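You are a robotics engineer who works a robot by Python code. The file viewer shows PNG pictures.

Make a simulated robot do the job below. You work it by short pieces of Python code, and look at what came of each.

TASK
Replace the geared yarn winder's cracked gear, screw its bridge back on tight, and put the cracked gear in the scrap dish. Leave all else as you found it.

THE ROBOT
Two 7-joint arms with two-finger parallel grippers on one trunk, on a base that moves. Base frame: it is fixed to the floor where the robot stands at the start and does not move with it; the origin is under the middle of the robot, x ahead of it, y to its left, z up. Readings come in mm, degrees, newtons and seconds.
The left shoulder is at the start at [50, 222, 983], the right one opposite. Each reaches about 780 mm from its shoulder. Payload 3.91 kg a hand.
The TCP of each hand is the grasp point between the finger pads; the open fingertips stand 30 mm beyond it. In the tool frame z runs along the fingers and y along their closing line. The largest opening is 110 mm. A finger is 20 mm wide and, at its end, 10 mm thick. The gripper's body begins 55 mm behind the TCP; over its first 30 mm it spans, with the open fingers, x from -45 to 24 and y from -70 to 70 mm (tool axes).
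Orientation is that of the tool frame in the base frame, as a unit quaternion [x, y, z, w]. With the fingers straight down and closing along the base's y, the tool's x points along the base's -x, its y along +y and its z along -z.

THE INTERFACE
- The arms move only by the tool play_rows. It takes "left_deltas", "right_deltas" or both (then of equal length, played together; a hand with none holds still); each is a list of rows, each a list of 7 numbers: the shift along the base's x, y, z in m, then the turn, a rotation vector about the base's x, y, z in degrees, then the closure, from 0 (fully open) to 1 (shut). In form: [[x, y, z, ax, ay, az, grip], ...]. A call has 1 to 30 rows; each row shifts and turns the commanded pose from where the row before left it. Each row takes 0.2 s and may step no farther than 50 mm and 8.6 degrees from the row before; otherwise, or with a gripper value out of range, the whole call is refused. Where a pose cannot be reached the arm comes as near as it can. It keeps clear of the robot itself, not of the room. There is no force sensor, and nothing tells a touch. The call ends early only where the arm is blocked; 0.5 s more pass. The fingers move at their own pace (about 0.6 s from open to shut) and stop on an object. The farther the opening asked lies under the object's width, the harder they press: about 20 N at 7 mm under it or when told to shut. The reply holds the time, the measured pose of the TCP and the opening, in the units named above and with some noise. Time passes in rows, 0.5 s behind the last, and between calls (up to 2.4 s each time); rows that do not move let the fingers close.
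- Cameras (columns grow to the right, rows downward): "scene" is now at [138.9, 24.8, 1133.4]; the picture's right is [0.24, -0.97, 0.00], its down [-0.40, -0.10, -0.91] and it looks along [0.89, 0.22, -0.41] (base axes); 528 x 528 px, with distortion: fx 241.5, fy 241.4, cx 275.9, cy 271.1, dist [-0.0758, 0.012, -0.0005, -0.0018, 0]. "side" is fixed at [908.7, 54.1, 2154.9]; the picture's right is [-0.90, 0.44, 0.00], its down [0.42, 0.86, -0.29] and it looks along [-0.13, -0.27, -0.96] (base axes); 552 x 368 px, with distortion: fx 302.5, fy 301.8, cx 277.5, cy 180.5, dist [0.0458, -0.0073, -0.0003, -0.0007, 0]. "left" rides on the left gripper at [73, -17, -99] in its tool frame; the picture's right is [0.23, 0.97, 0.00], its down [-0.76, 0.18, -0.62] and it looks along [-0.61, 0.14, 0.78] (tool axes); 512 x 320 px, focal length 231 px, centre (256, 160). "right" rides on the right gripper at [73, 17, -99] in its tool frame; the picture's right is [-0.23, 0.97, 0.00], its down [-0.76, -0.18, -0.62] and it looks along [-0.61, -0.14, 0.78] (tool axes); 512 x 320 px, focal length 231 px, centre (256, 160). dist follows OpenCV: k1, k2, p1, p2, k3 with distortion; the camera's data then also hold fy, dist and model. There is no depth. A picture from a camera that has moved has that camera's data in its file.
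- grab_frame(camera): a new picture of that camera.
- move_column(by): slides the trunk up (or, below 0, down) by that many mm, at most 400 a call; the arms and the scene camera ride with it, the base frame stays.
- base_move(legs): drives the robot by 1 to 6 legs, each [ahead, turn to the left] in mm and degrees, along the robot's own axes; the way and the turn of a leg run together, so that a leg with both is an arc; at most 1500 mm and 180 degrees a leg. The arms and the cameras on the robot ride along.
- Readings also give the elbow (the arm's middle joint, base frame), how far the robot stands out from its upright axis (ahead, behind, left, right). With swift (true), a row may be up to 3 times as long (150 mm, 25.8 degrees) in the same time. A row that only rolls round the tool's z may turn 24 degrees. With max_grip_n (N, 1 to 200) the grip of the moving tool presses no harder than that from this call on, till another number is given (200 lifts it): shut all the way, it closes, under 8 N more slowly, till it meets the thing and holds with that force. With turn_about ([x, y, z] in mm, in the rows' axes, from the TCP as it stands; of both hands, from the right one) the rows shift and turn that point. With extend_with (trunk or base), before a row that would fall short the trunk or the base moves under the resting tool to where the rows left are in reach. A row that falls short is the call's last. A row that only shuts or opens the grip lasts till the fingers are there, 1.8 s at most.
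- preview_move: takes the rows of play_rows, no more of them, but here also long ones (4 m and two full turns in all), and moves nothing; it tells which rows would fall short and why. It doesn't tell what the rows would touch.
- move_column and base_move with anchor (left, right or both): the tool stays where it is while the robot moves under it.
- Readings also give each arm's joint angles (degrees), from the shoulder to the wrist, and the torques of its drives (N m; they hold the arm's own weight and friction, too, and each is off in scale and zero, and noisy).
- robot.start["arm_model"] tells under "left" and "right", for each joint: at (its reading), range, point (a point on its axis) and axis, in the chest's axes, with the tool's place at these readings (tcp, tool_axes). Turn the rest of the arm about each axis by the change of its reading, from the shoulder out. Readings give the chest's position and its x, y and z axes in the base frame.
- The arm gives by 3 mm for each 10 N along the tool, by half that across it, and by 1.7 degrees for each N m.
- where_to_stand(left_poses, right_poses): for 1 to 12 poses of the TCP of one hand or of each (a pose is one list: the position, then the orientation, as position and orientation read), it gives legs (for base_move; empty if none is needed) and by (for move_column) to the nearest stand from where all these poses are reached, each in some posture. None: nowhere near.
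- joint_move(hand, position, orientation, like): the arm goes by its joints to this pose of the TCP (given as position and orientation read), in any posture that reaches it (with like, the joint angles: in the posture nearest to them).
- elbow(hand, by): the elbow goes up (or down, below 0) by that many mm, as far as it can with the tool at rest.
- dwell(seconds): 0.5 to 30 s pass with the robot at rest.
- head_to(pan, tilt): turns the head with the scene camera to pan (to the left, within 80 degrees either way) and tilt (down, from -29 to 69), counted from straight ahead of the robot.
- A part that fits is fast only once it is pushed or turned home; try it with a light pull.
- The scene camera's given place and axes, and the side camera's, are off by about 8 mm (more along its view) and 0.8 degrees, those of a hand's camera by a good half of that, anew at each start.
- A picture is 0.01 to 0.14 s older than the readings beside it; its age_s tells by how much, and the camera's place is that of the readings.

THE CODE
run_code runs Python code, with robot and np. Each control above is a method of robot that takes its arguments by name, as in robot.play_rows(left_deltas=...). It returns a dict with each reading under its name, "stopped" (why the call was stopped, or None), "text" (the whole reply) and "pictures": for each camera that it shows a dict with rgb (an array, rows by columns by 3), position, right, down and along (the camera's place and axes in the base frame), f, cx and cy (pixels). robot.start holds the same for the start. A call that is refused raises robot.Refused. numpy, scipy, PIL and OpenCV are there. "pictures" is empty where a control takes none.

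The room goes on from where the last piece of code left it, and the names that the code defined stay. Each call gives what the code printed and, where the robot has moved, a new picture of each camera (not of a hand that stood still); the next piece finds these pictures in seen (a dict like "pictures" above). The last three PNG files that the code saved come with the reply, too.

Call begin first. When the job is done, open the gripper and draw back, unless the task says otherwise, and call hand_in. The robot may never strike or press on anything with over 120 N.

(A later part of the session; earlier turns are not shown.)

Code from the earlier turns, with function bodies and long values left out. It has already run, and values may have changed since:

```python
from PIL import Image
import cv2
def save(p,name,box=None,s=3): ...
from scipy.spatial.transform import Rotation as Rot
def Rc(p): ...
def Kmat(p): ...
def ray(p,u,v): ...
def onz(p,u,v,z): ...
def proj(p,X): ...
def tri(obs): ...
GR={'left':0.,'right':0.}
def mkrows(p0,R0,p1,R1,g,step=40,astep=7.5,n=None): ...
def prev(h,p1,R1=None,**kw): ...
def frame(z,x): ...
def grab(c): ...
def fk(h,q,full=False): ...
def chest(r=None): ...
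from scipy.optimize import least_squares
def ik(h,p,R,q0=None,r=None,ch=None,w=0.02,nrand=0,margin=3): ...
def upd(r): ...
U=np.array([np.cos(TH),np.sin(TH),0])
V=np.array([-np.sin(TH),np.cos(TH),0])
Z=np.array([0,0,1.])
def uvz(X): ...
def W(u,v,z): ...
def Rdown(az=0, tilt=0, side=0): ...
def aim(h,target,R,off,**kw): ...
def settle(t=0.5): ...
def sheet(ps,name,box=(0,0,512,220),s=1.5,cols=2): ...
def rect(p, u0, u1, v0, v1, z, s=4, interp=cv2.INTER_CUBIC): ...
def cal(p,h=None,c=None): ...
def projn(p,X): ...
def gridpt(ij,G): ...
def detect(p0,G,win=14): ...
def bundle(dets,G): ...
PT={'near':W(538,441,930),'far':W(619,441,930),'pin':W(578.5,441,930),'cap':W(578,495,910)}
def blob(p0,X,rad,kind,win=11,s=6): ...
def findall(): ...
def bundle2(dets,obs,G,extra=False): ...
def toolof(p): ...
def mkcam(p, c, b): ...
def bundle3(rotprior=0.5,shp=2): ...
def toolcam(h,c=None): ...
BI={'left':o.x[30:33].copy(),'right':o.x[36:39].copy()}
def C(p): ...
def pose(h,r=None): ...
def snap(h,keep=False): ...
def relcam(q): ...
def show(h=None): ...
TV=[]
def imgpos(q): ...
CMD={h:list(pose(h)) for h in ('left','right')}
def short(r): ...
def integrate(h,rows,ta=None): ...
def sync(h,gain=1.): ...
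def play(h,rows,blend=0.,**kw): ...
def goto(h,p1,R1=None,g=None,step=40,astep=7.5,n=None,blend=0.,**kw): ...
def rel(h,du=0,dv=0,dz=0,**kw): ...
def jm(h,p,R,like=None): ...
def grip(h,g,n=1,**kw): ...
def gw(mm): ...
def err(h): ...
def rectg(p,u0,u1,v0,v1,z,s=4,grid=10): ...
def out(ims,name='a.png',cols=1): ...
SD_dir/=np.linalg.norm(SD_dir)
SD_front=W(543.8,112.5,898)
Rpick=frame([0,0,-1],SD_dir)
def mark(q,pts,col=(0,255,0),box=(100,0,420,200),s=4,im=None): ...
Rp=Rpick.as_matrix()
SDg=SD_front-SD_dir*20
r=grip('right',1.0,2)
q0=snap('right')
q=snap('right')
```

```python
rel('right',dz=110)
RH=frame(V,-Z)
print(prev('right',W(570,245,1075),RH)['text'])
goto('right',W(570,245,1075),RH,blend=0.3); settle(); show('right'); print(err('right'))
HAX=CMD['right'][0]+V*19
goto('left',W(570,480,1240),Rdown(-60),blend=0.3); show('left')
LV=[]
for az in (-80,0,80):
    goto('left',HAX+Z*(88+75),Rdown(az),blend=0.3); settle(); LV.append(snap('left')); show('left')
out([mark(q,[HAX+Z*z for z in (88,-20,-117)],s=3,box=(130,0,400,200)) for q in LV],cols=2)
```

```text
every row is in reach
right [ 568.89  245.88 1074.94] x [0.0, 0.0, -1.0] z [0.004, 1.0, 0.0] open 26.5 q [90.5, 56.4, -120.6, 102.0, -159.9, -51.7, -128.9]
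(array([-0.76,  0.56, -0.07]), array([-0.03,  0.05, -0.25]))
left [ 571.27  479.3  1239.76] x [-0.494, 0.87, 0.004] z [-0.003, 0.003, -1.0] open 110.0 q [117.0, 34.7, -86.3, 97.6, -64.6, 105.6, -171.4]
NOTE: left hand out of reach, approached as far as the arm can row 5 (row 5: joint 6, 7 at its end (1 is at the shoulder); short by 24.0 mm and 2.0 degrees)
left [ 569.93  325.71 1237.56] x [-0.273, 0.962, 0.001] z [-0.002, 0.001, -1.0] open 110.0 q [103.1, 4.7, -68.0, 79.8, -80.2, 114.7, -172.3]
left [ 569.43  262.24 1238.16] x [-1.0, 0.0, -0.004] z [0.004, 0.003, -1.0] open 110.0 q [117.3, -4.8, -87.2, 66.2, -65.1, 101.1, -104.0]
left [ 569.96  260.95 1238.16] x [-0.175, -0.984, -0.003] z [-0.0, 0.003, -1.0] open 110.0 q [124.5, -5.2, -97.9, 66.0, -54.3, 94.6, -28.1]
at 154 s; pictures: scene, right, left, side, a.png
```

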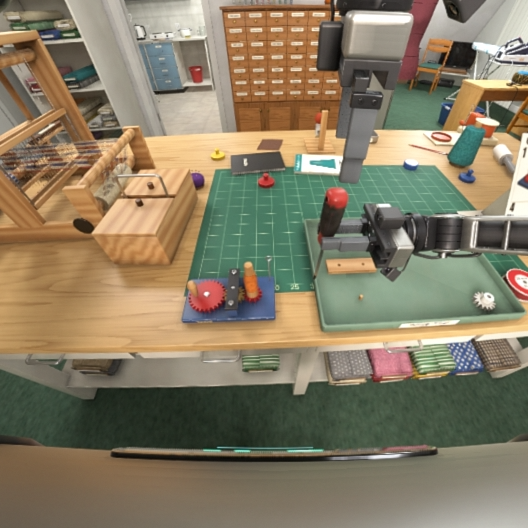

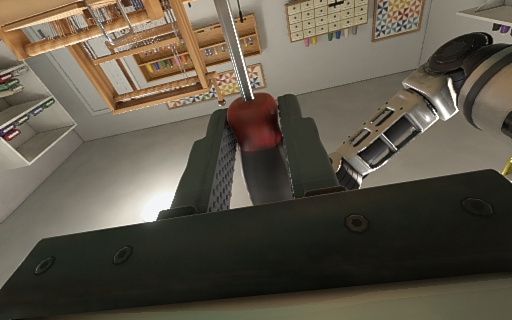

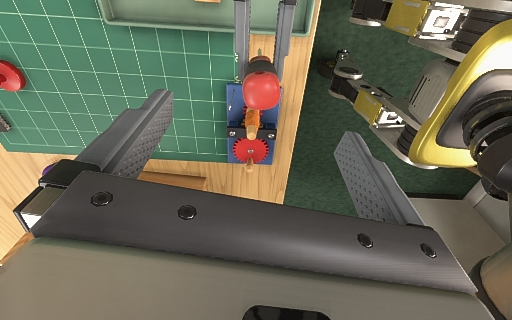

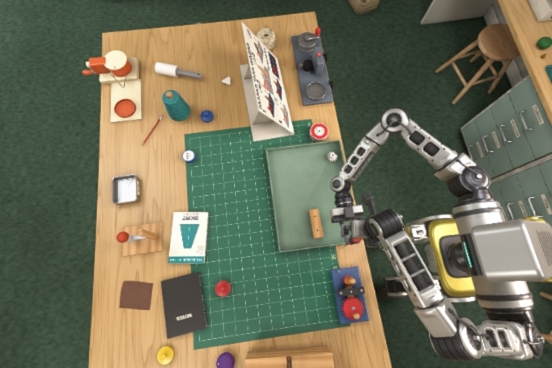

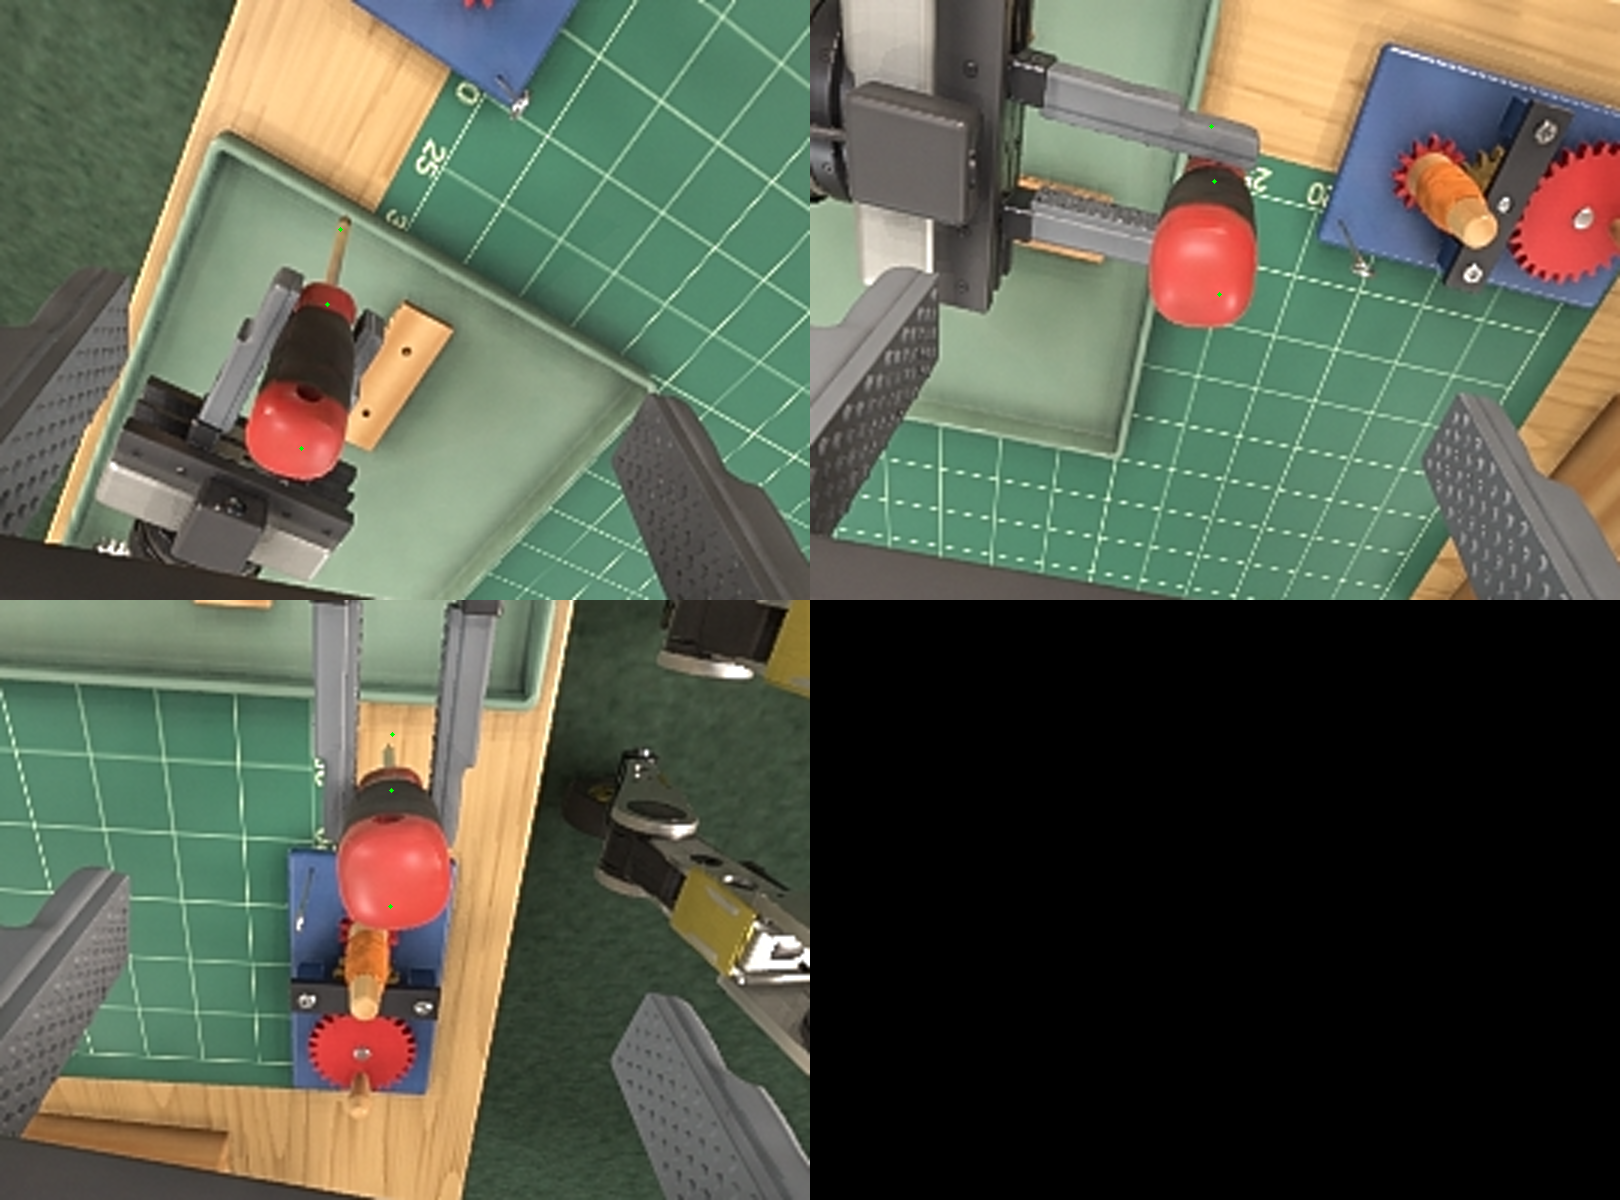

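```python
def px(X,Y,box,s): return (box[0]+(X+.5)/s-.5, box[1]+(Y+.5)/s-.5)
b=(130,0,400,200)
tip,e=tri([(LV[0],*px(345,217,b,3)),(LV[2],*px(388,745-600,b,3))]); print('tip',uvz(tip),e)
out([rectg(q,545,595,235,290,1075+78,10,grid=5) for q in LV],cols=3)
```

```text
tip [570.36 270.46 953.75] [0.94 0.94]
at 154 s; pictures: a.png
```

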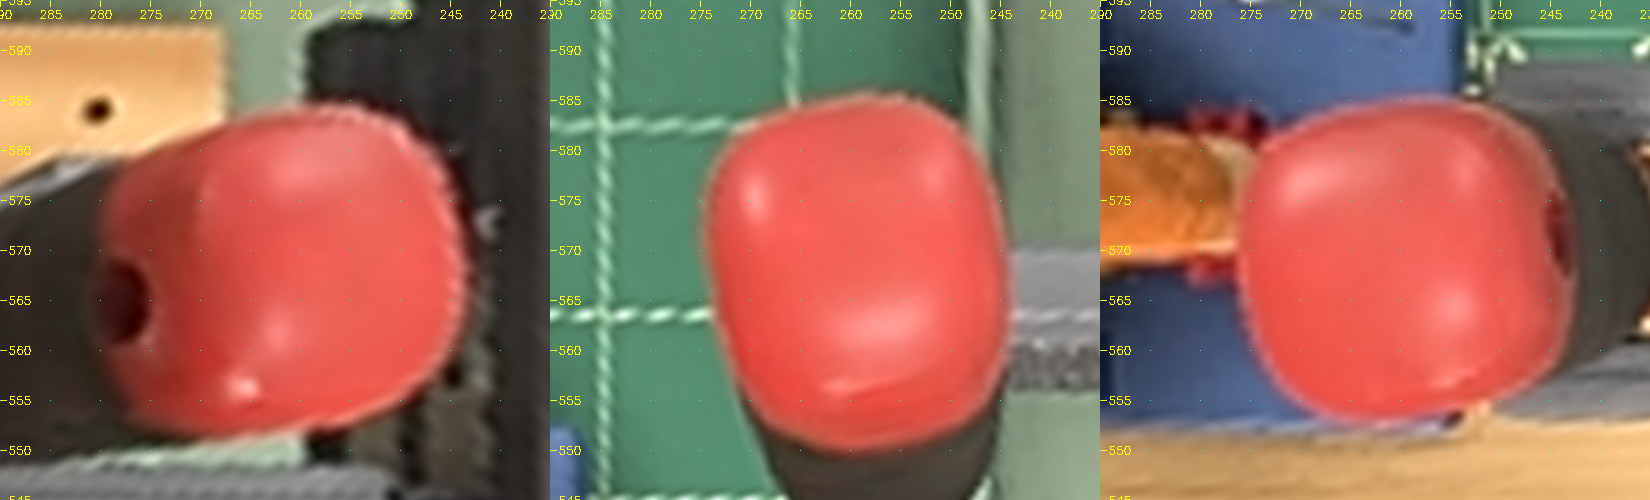

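```python
top=W(569,259.5,1153); d=tip-top; d/=np.linalg.norm(d)
def align(a,b):
    ax=np.cross(a,b); s=np.linalg.norm(ax); return Rot.from_rotvec(ax/max(s,1e-9)*np.arctan2(s,a@b))
dR=align(d,-Z); c=top+d*25
p0,R0=CMD['right']; goto('right',c+dR.apply(p0-c),dR*R0)
print(uvz(c))
goto('left',np.array([c[0],c[1],1225]),Rdown(10),g=gw(56),blend=0.3); settle(); a=snap('left')
goto('left',np.array([c[0],c[1],1195]),blend=0.3); settle(); b_=snap('left'); print(err('left'))
out([rectg(q,545,595,235,290,1075+78,10,grid=5) for q in (a,b_)],cols=2)
```

```text
[ 569.17  260.87 1128.04]
(array([ 0.34, -0.05,  0.33]), array([-0.03, -0.01, -0.1 ]))
at 159 s; pictures: scene, right, left, side, a.png
```

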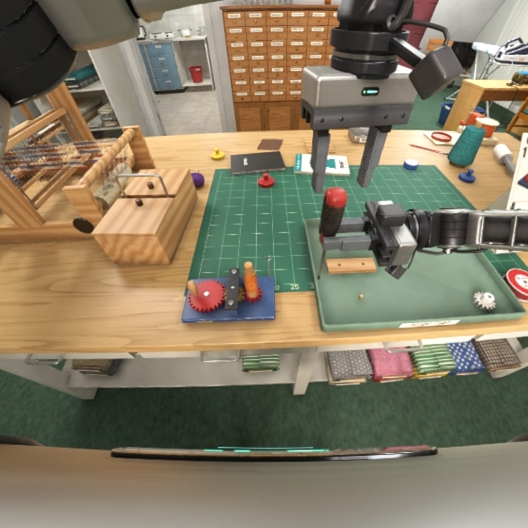

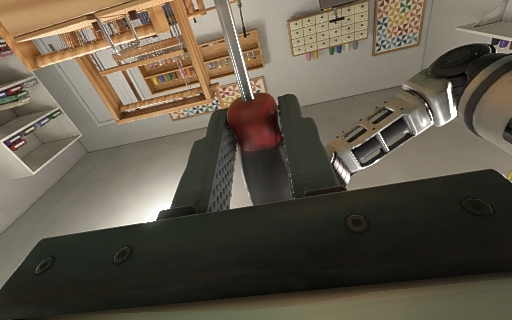

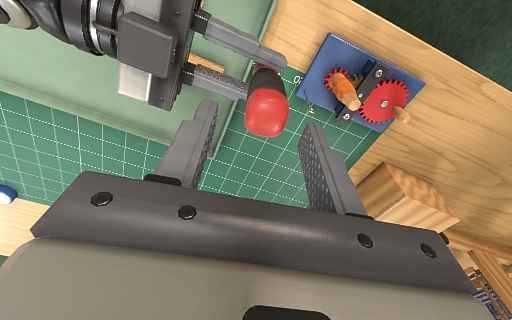

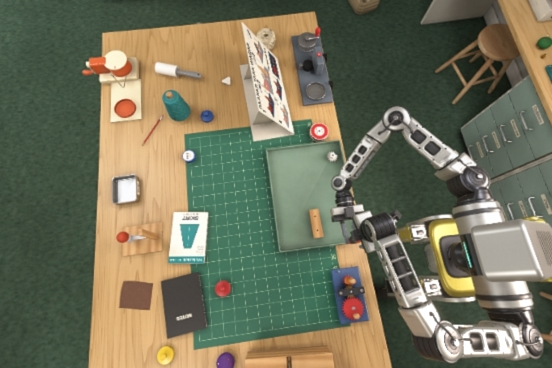

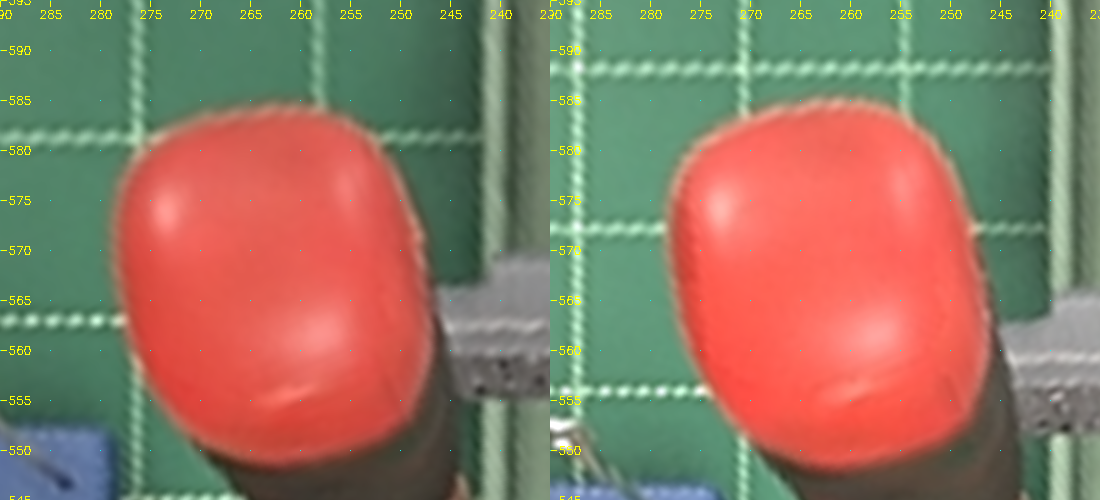

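```python
goto('left',W(568.8,262.6,1127),step=15); print(err('left'))
a=snap('left')
grip('left',1.0); r=grip('left',1.0,2); print(r['left_opening'],r['right_opening'])
HO={'left':(CMD['left'][0].copy(),CMD['left'][1]),'right':(CMD['right'][0].copy(),CMD['right'][1])}
b_=snap('left')
r=grip('right',gw(60)); r=grip('right',gw(60),1); print(r['left_opening'],r['right_opening'])
rel('right',dv=-70,step=20)
c_=snap('left'); d_=snap('right')
out([mark(q,[],s=3,box=(130,0,400,200)) for q in (a,b_,c_,d_)],cols=2)
```

```text
(array([-0.  ,  0.28, -0.54]), array([-0.03, -0.01, -0.1 ]))
29.5 26.5
29.5 59.8
at 165 s; pictures: scene, right, left, side, a.png
```

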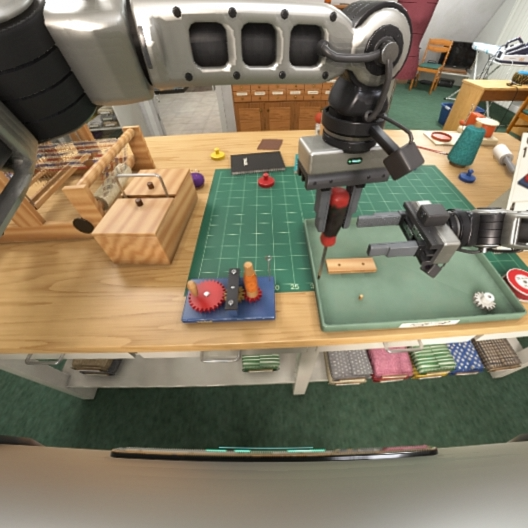

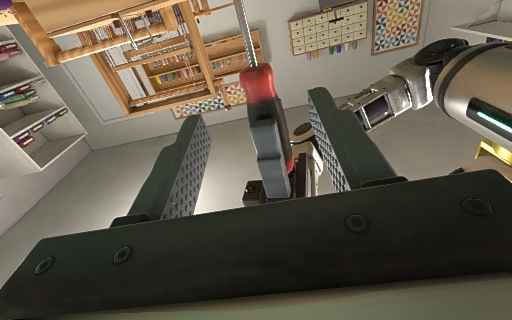

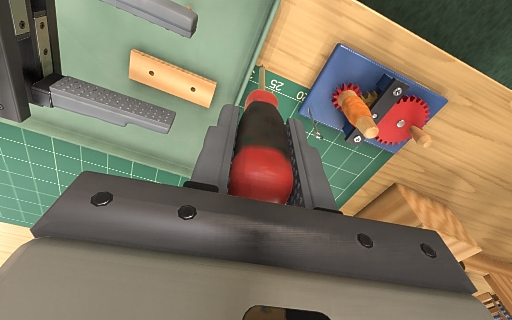

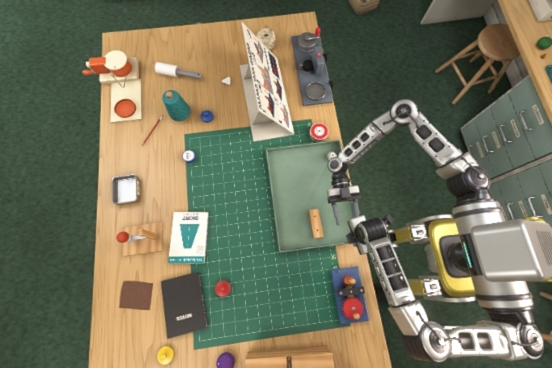

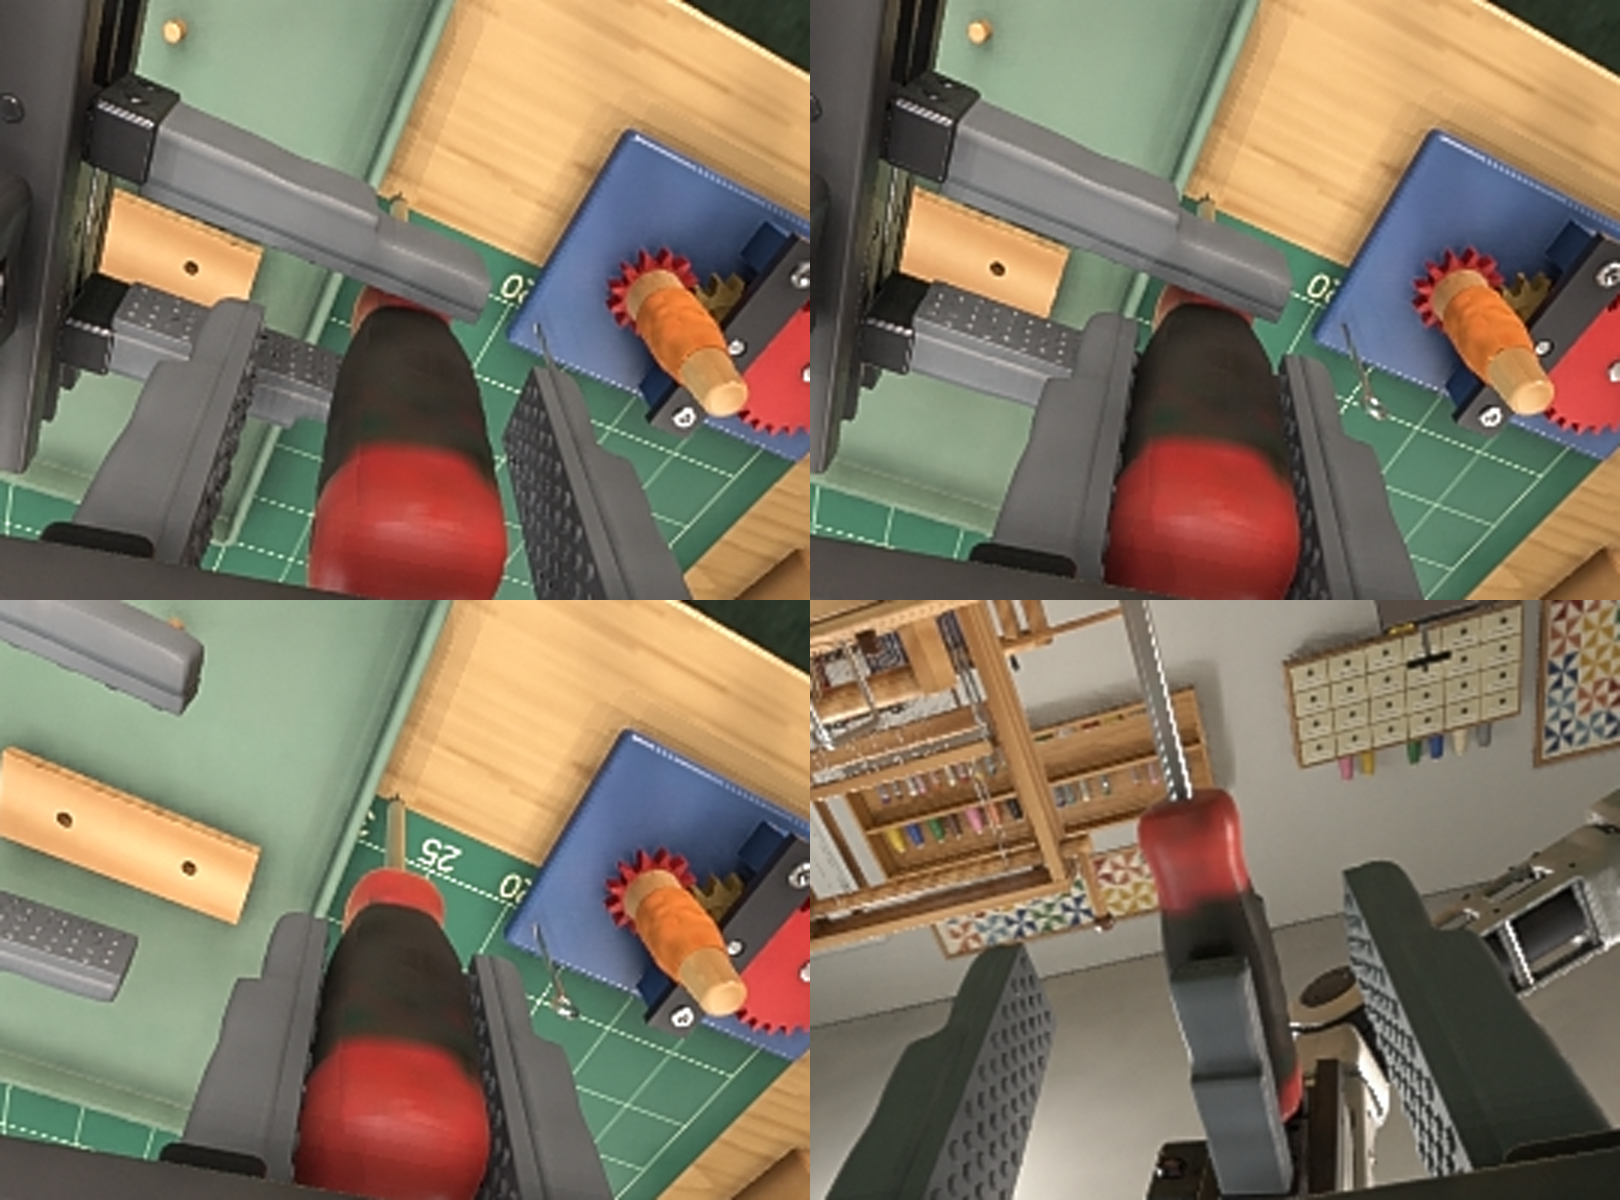

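```python
TIP=np.array([0,0,173.])
rel('left',dz=70)
goto('left',W(500,330,1197)); goto('left',W(535.4,440.9,1197),Rdown(0)); goto('left',W(535.4,440.9,936+173+40)); show('left')
def Rlook(azd,pitch,roll=0):
    # fingers point along heading azd (0=+U, 90=+V), pitch below the horizon, camera on top
    a=np.radians(azd);p_=np.radians(pitch); z=np.cos(p_)*(np.cos(a)*U+np.sin(a)*V)-np.sin(p_)*Z
    return frame(z,Z)*Rot.from_euler('z',roll,degrees=True)
for azd,pit in [(45,15),(60,15),(75,15),(90,15),(110,15),(60,0),(60,30)]:
    R=Rlook(azd,pit); p_=PT['near']-R.apply([-10,0,85])
    q,e=ik('right',p_,R,[60,50,-100,110,-160,-50,50],nrand=6); print(azd,pit,uvz(p_),q.round(0),round(e,1))
```

```text
left [ 535.44  440.8  1148.86] x [-1.0, 0.002, -0.002] z [0.002, 0.002, -1.0] open 29.5 q [109.5, 33.2, -92.1, 113.0, -71.8, 91.6, -98.6]
45 15 [479.13 384.67 967.75] [ -23.    9.  -34.  129. -161.   34.  -25.] 0.1
60 15 [495.6  372.04 967.75] [  14.   40.  -60.  125. -161.   20.   13.] 0.1
75 15 [514.78 364.09 967.75] [  54.   47.  -96.  116. -161.   -2.   34.] 0.0
90 15 [535.36 361.38 967.75] [  77.   39. -118.  103. -161.  -25.   43.] 0.0
110 15 [562.55 366.18 967.75] [  87.   22. -132.   79. -161.  -55.   48.] 0.0
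60 0 [492.86 367.29 946.09] [   8.   39.  -60.  113. -161.   -7.    7.] 0.0
60 30 [501.05 381.48 987.26] [  44.   40.  -80.  131. -161.   42.   36.] 0.1
at 169 s; pictures: scene, left, side
```

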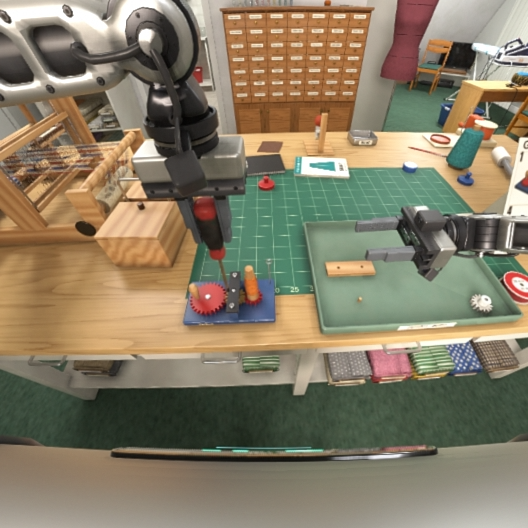

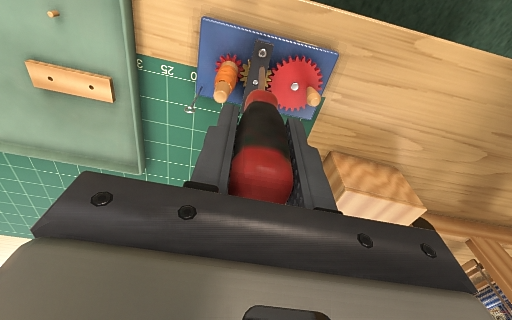

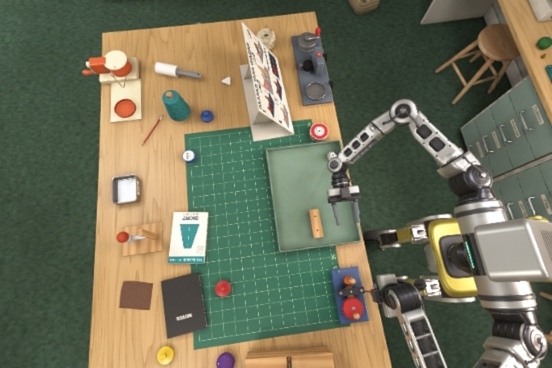

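```python
Ro=Rlook(62,15); po=PT['near']-Ro.apply([-10,0,78])
pre=po-Ro.apply([0,0,60])+Z*90+W(40,-40,0)
for tgt in (pre,po):
    q,e=ik('right',tgt,Ro,[30,30,-50,110,10,-20,-110],nrand=0,margin=15); print(uvz(tgt),q.round(0),round(e,1), uvz(chest()[1]@fk('right',q,True)[2][3]+chest()[0]))
q,e=ik('right',pre,Ro,[30,30,-50,110,10,-20,-110],margin=15)
rel('right',dv=-40,dz=40)
jm('right',pre,Ro,q); show('right')
print(prev('right',po,Ro)['text'])
```

```text
[ 513.99  285.49 1071.47] [  66.   66.  -94.  129.   -2.    4. -113.] 27.1 [ 324.61 -130.82 1180.03]
[501.2  376.66 965.94] [  31.   44.  -77.  123.   -4.  -17. -135.] 0.0 [ 323.97  -57.68 1044.83]
right [ 513.11  285.25 1070.74] x [0.119, 0.228, 0.966] z [0.45, 0.855, -0.257] open 59.8 q [62.6, 67.9, -91.4, 137.2, 5.6, -8.9, -121.0]
every row is in reach
at 174 s; pictures: scene, right, side
```

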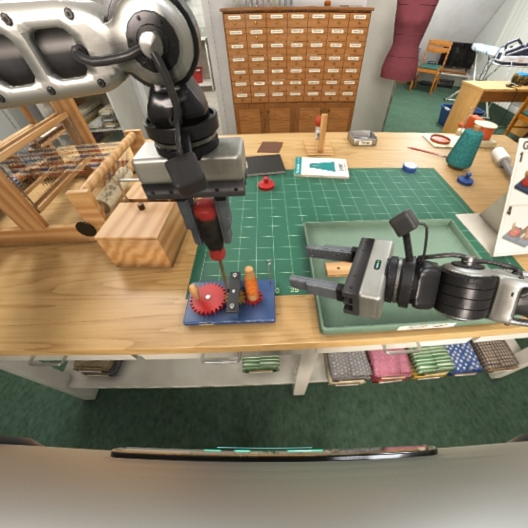

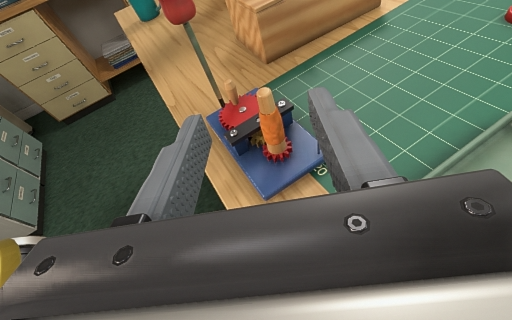

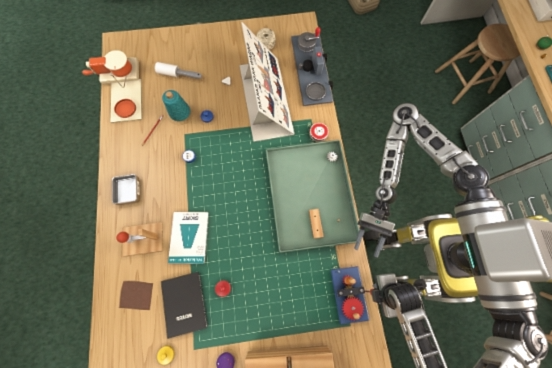

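```python
goto('right',po-Ro.apply([0,0,50]),Ro,g=gw(80),blend=0.3); goto('right',po,Ro,step=20,blend=0.3); show('right')
def roll(h,deg,per=20,dz=0,**kw):
    p,R=CMD[h]; ax=-R.as_matrix()[:,2]; n=int(np.ceil(abs(deg)/per))
    return play(h,[[0,0,dz/n/1000]+list(ax*deg/n)+[GR[h]]]*n,**kw)
goto('left',W(535.4,440.9,936+173+20),Rdown(-45))
RV=[];LV=[]
for i in range(4):
    if i: roll('left',90)
    settle(); RV.append(snap('right')); LV.append(snap('left')); show('left')
def crop(q,X,w=30,h=None,s=10,pts=(),col=(0,255,0)):
    h=h or w; uv=projn(q,X)[0]; x0=int(round(uv[0]))-w; y0=int(round(uv[1]))-h
    pad=cv2.copyMakeBorder(q['rgb'],200,200,200,200,cv2.BORDER_CONSTANT)
    im=cv2.resize(pad[y0+200:y0+200+2*h,x0+200:x0+200+2*w],None,fx=s,fy=s,interpolation=cv2.INTER_CUBIC)
    if len(pts): mark(q,pts,col,(x0,y0,0,0),s,im)
    return im
out([crop(q,PT['near']+Z*15,25,40,8,[l['tcp']+l['Rt'].apply(TIP),PT['near']]) for q,l in zip(RV,LV)]+[crop(l,PT['near'],25,40,8,[l['tcp']+l['Rt'].apply(TIP),PT['near']]) for l in LV],cols=4)
```

```text
right [502.6  376.26 964.54] x [0.119, 0.229, 0.966] z [0.451, 0.855, -0.258] open 79.7 q [37.7, 44.2, -84.0, 123.5, -14.4, -18.1, -121.0]
left [ 535.    439.29 1128.96] x [-0.71, 0.704, -0.003] z [0.001, -0.002, -1.0] open 29.6 q [104.5, 33.5, -89.2, 113.9, -75.5, 93.0, -142.0]
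left [ 535.09  439.63 1129.06] x [-0.708, -0.706, -0.001] z [-0.002, 0.003, -1.0] open 29.6 q [111.1, 33.1, -96.4, 113.6, -71.6, 88.1, -54.2]
left [ 534.59  440.84 1128.66] x [0.707, -0.708, 0.002] z [-0.001, -0.004, -1.0] open 29.6 q [118.7, 32.1, -105.2, 113.9, -67.3, 81.2, 33.6]
left [ 535.03  440.77 1129.46] x [0.71, 0.704, 0.003] z [0.007, -0.003, -1.0] open 29.6 q [128.8, 28.9, -116.9, 114.2, -61.0, 72.2, 119.5]
at 184 s; pictures: scene, right, left, side, a.png
```

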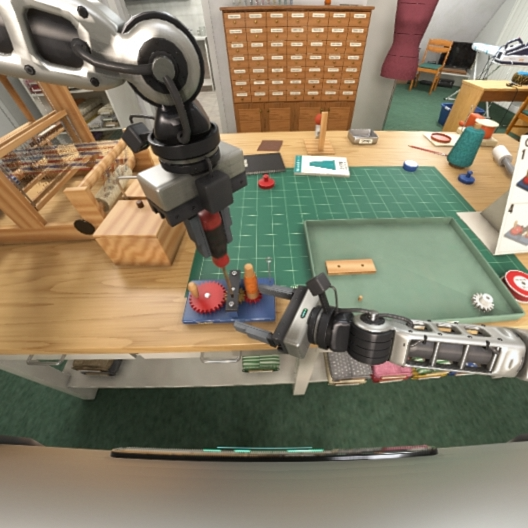

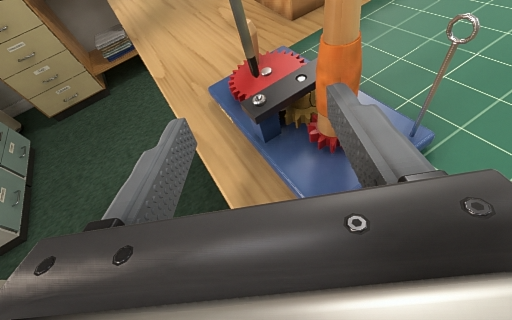

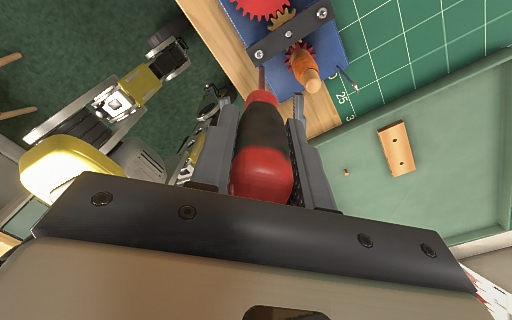

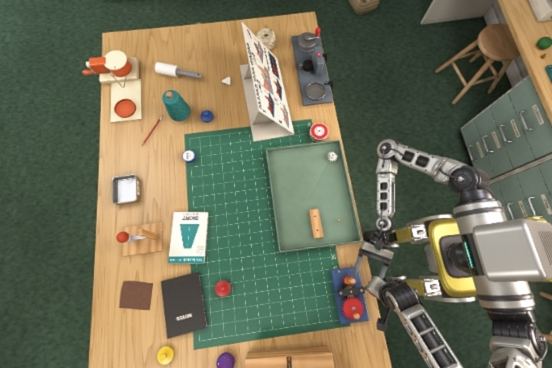

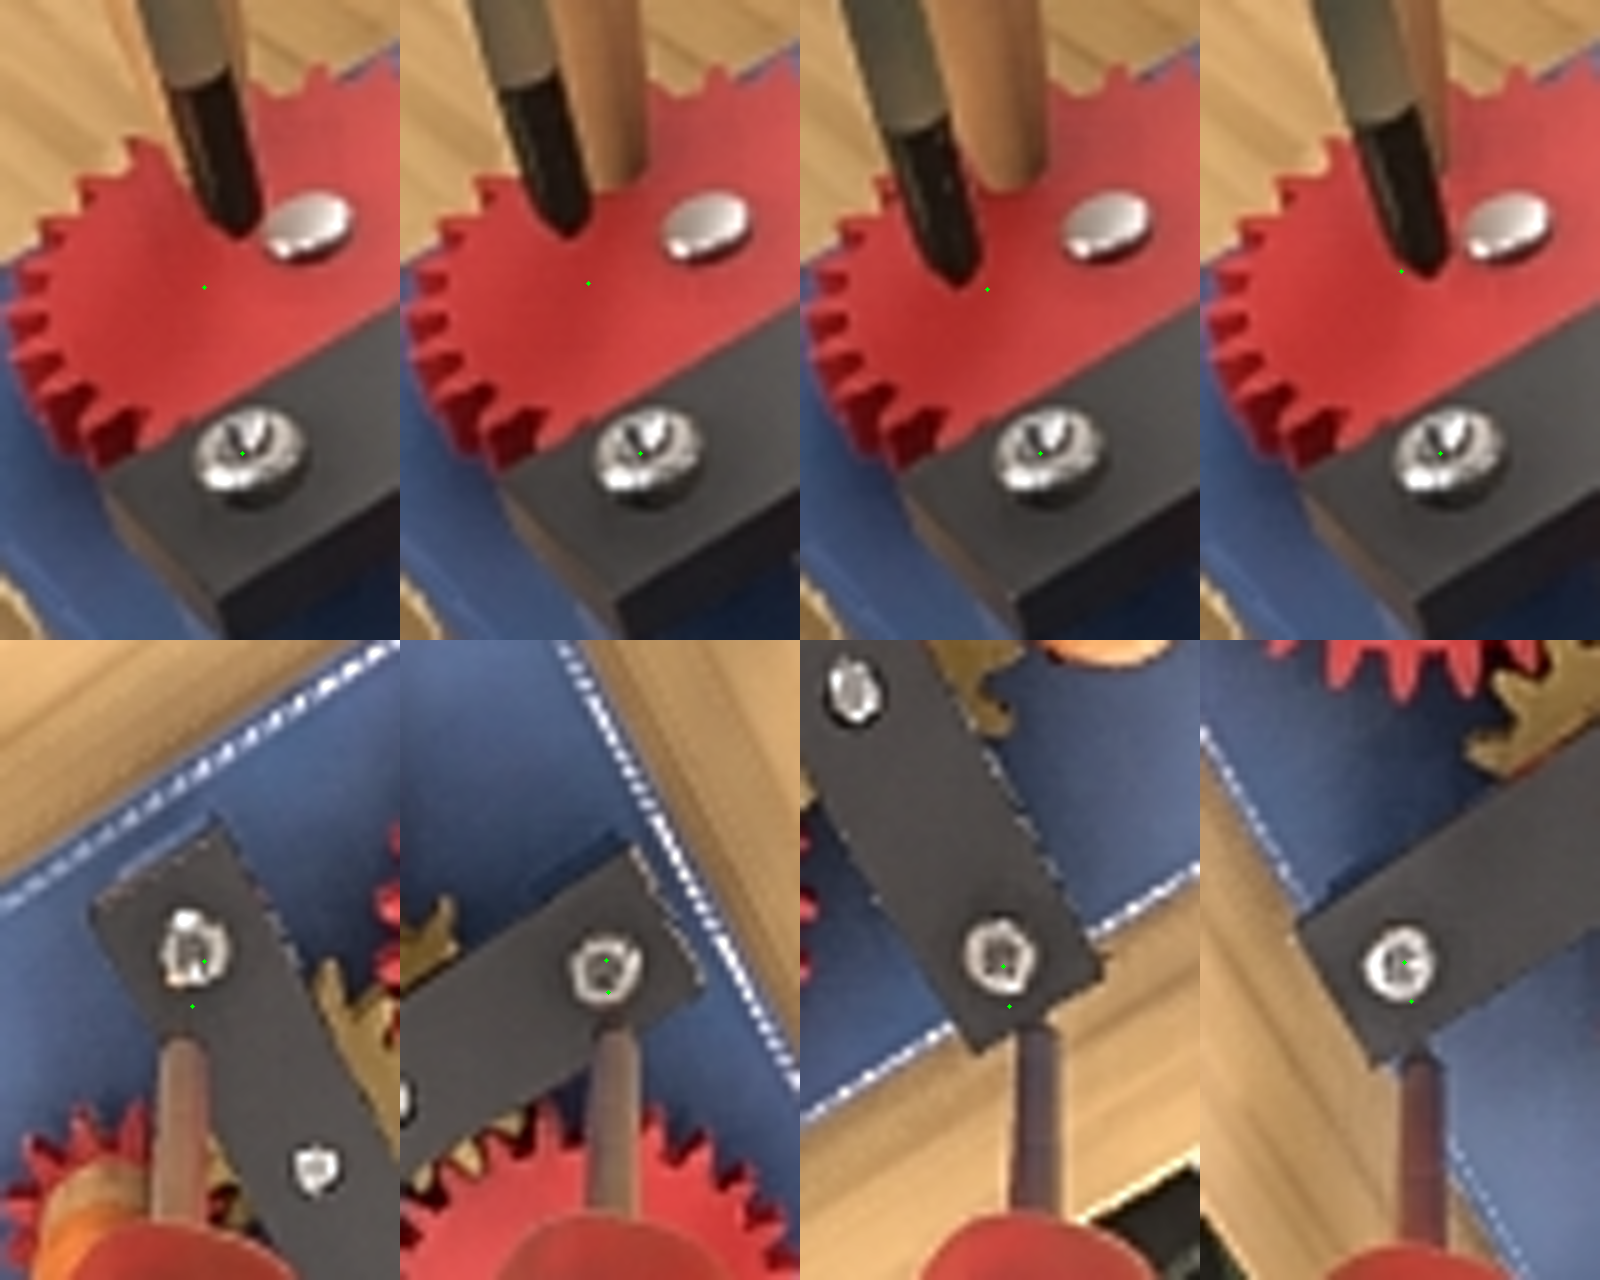

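```python
def uncrop(q,X,w,h,s,x,y):
    uv=projn(q,X)[0]; x0=int(round(uv[0]))-w; y0=int(round(uv[1]))-h
    return np.array([x0+(x+.5)/s-.5,y0+(y+.5)/s-.5])
tips=[uncrop(q,PT['near']+Z*15,25,40,8,*xy) for q,xy in zip(RV,[(237,238),(169,238),(160,288),(228,280)])]
bands=[uncrop(q,PT['near']+Z*15,25,40,8,*xy) for q,xy in zip(RV,[(196,78),(127,80),(117,124),(188,115)])]
LP=[(W(535.4,440.9,936+173+20),Rdown(-45+90*i)) for i in range(4)]
def f(x):
    r=[]
    for q,(p_,R),t,b in zip(RV,LP,tips,bands):
        r+=list(projn(q,p_+R.apply(x[:3])+x[6:9])[0]-t); r+=list(projn(q,p_+R.apply(x[3:6])+x[6:9])[0]-b)
    return np.r_[r,x[6:9]*0.2]
o=least_squares(f,np.r_[0,0,173,0,0,158,0,0,0]); print(o.x[:6],uvz(o.x[6:]),o.fun)
tl=toolcam('left'); print(projn(tl,[o.x[:3],o.x[3:6],[0,0,76],o.x[:3]*76/173]))
out([mark(dict(tl,rgb=LV[i]['rgb']),[o.x[:3],o.x[3:6],o.x[:3]*[.44,.44,.44],o.x[:3]*0.7],box=(235,50,290,120),s=10) for i in (0,3)]+[cv2.resize(RV[i]['rgb'][0:70,215:270],None,fx=10,fy=10,interpolation=cv2.INTER_CUBIC) for i in (0,2)],cols=4)
```

```text
[ -2.77   3.32 171.71  -2.52   3.14 156.57] [ 0.98 -0.37 -0.  ] [ 0.38 -0.41  0.01 -0.49  0.26  0.59 -0.02  0.55 -0.01 -0.23 -0.14  0.09  0.02 -0.11 -0.46  0.02  0.16 -0.13 -0.  ]
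[[262.8   64.9 ]
 [262.77  68.78]
 [260.26  95.74]
 [261.63  97.8 ]]
at 184 s; pictures: none, as the robot has not moved
```

```python
import os
print(os.listdir('.'), [os.path.getmtime(f_) for f_ in os.listdir('.')])
TIP=o.x[:3].copy()
out([mark(dict(tl,rgb=LV[i]['rgb']),[TIP,o.x[3:6],TIP*.44,TIP*0.7],box=(235,50,290,120),s=7) for i in (0,3)]+[cv2.resize(RV[i]['rgb'][0:70,215:270],None,fx=7,fy=7,interpolation=cv2.INTER_CUBIC) for i in (0,2)],'c.png',cols=4)
```

```text
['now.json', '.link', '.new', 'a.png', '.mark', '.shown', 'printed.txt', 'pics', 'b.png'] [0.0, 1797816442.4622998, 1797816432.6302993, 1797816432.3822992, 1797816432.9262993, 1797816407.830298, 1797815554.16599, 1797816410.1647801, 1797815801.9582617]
at 184 s; pictures: c.png
```

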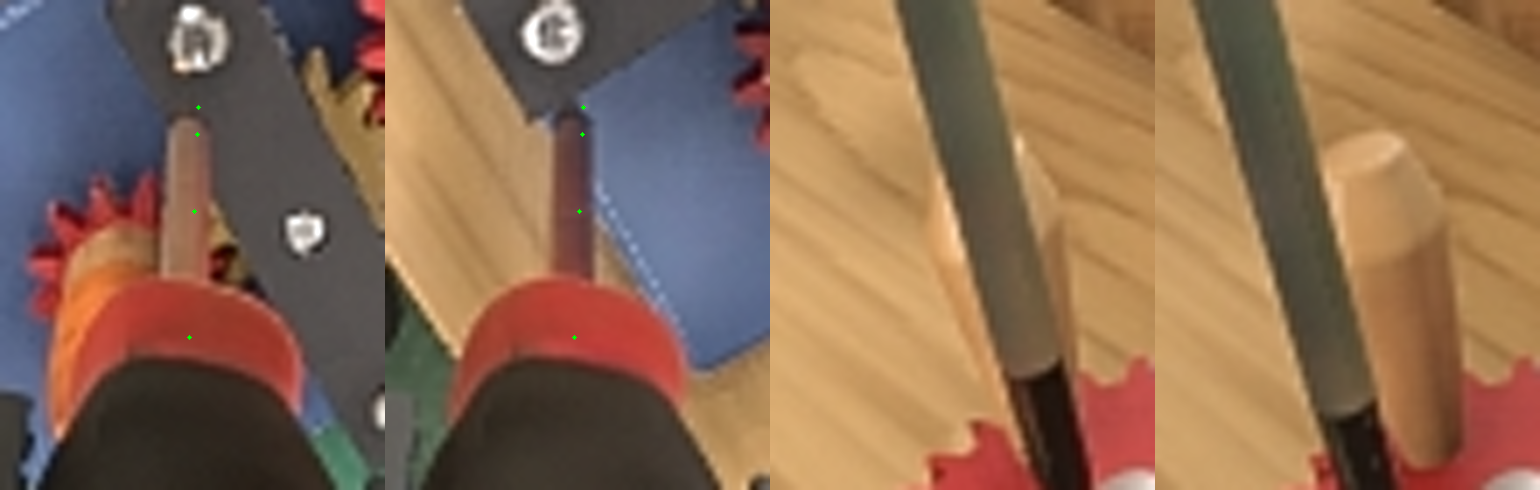

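```python
SH=TIP/np.linalg.norm(TIP)
def Rsd(az): return Rdown(az)*align(SH,np.array([0,0,1.]))
SD={'az':None,'tip':None}
def path(h,poses,g=None):
    p,R=CMD[h]; rows=[]; g=GR[h] if g is None else g
    for p1,R1 in poses:
        rows.append(list((p1-p)/1000)+list((R1*R.inv()).as_rotvec(degrees=True))+[g]); p,R=p1,R1
    return rows
def sdposes(tip,az,step=25,astep=8.4,n=None,tip0=None,az0=None):
    t0=SD['tip'] if tip0 is None else tip0; a0=SD['az'] if az0 is None else az0
    n=n or int(max(1,np.ceil(np.linalg.norm(tip-t0)/step),np.ceil(abs(az-a0)/astep)))
    ps=[]
    for i in range(1,n+1):
        t=t0+(tip-t0)*i/n; R=Rsd(a0+(az-a0)*i/n); ps.append((t-R.apply(TIP),R))
    return ps
def sd(tip=None,az=None,**kw):
    tip=SD['tip'] if tip is None else np.array(tip,float); az=SD['az'] if az is None else az
    sw={'swift':True} if kw.get('astep',0)>8.6 else {}
    r=play('left',path('left',sdposes(tip,az,**kw)),**sw); SD['tip']=tip; SD['az']=az; return r
NEAR=PT['near'].copy()
SD['az']=225; SD['tip']=NEAR+Z*20; R=Rsd(225); goto('left',SD['tip']-R.apply(TIP),R)
sd(NEAR+Z*6)
RV=[];LV=[]
for az in (225,135,45,-45):
    sd(az=az); settle(); RV.append(snap('right')); LV.append(snap('left')); show('left')
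out([crop(q,NEAR+Z*5,20,25,10,[SD['tip'],NEAR]) for q,l in zip(RV,LV)]+[crop(l,NEAR,20,25,10,[SD['tip'],NEAR]) for l in LV],'d.png',cols=4)
```

```text
left [ 536.14  440.3  1113.56] x [0.71, 0.704, 0.014] z [-0.002, 0.022, -1.0] open 29.6 q [127.2, 27.2, -118.1, 114.0, -62.5, 71.5, 120.3]
left [ 534.84  439.13 1112.76] x [0.71, -0.704, 0.016] z [0.025, 0.002, -1.0] open 29.6 q [118.3, 31.5, -107.5, 115.5, -70.4, 78.4, 35.4]
left [ 536.77  440.29 1113.36] x [-0.706, -0.708, 0.017] z [0.001, -0.025, -1.0] open 29.6 q [110.0, 34.2, -98.4, 115.0, -73.6, 84.5, -54.0]
left [ 536.29  439.19 1114.16] x [-0.708, 0.706, 0.017] z [-0.028, -0.004, -1.0] open 29.6 q [103.5, 33.5, -91.8, 113.4, -75.8, 90.8, -143.2]
at 195 s; pictures: scene, left, side, d.png
```

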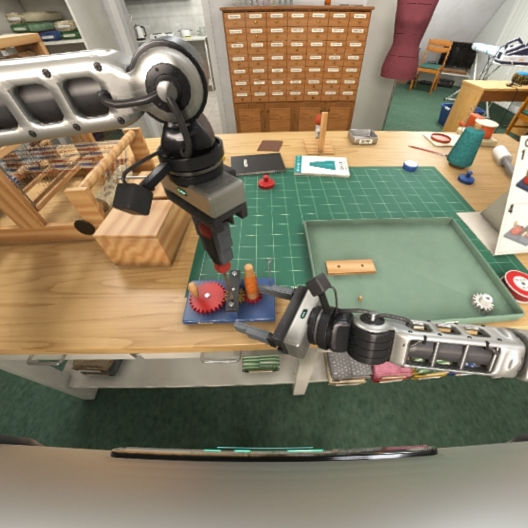

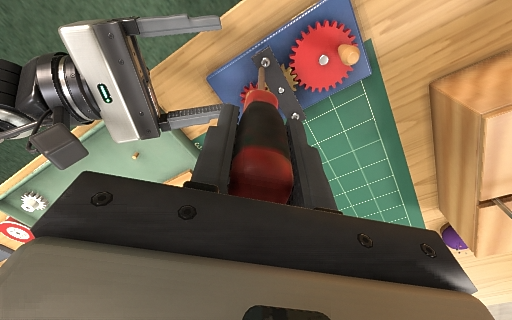

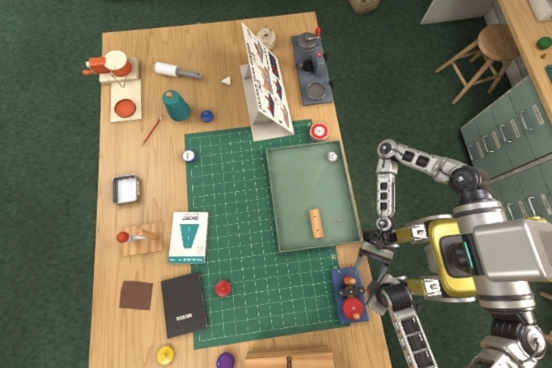

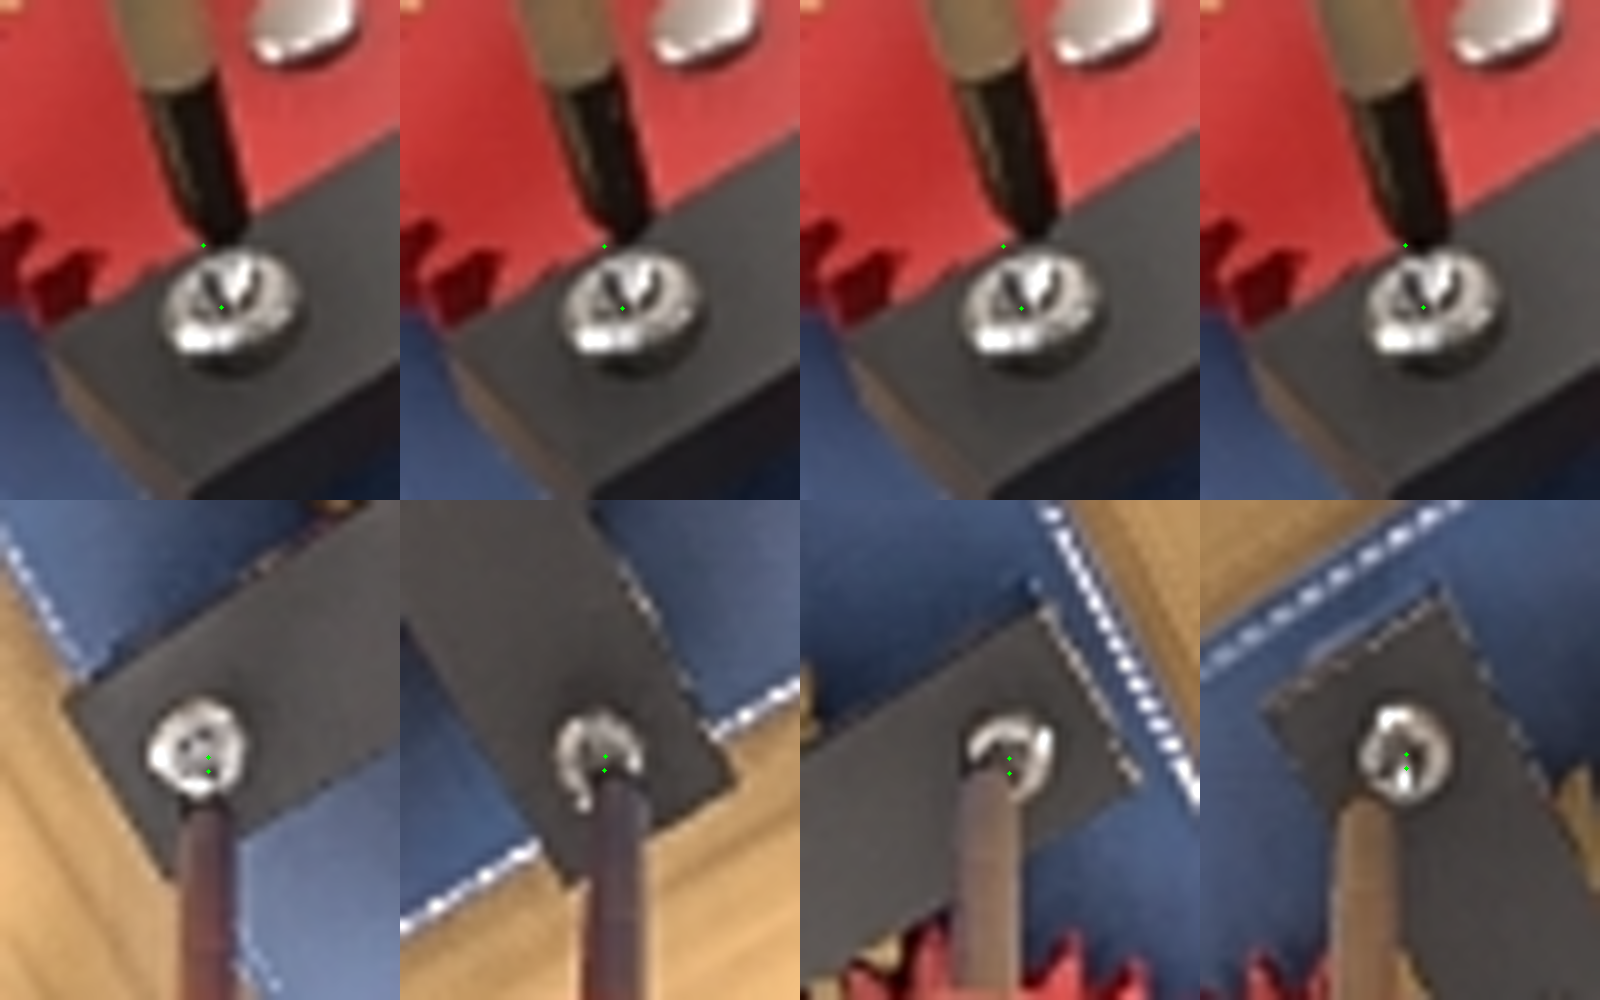

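```python
NEAR=PT['near']+W(0,3.4,0)
sd(NEAR+Z*3)
RV=[];LV=[]
for az in (-45,45,135,225):
    sd(az=az); settle(); RV.append(snap('right')); LV.append(snap('left')); print(err('left'))
def cropl(l,w=20,h=25,s=10,c=(261,62)):
    return cv2.resize(l['rgb'][c[1]-h:c[1]+h,c[0]-w:c[0]+w],None,fx=s,fy=s,interpolation=cv2.INTER_CUBIC)
out([crop(q,PT['near']+Z*5,20,25,10) for q,l in zip(RV,LV)]+[cropl(l) for l in LV],'a.png',cols=4)
```

```text
(array([-0.09, -0.71, -0.59]), array([0.03, 0.12, 0.11]))
(array([ 0.22, -1.03,  0.41]), array([-0.21,  0.19,  0.12]))
(array([ 0.25, -1.44,  0.61]), array([-0.34,  0.07, -0.14]))
(array([ 0.35, -0.78,  0.01]), array([ 0.12, -0.25, -0.1 ]))
at 206 s; pictures: scene, left, side, a.png
```

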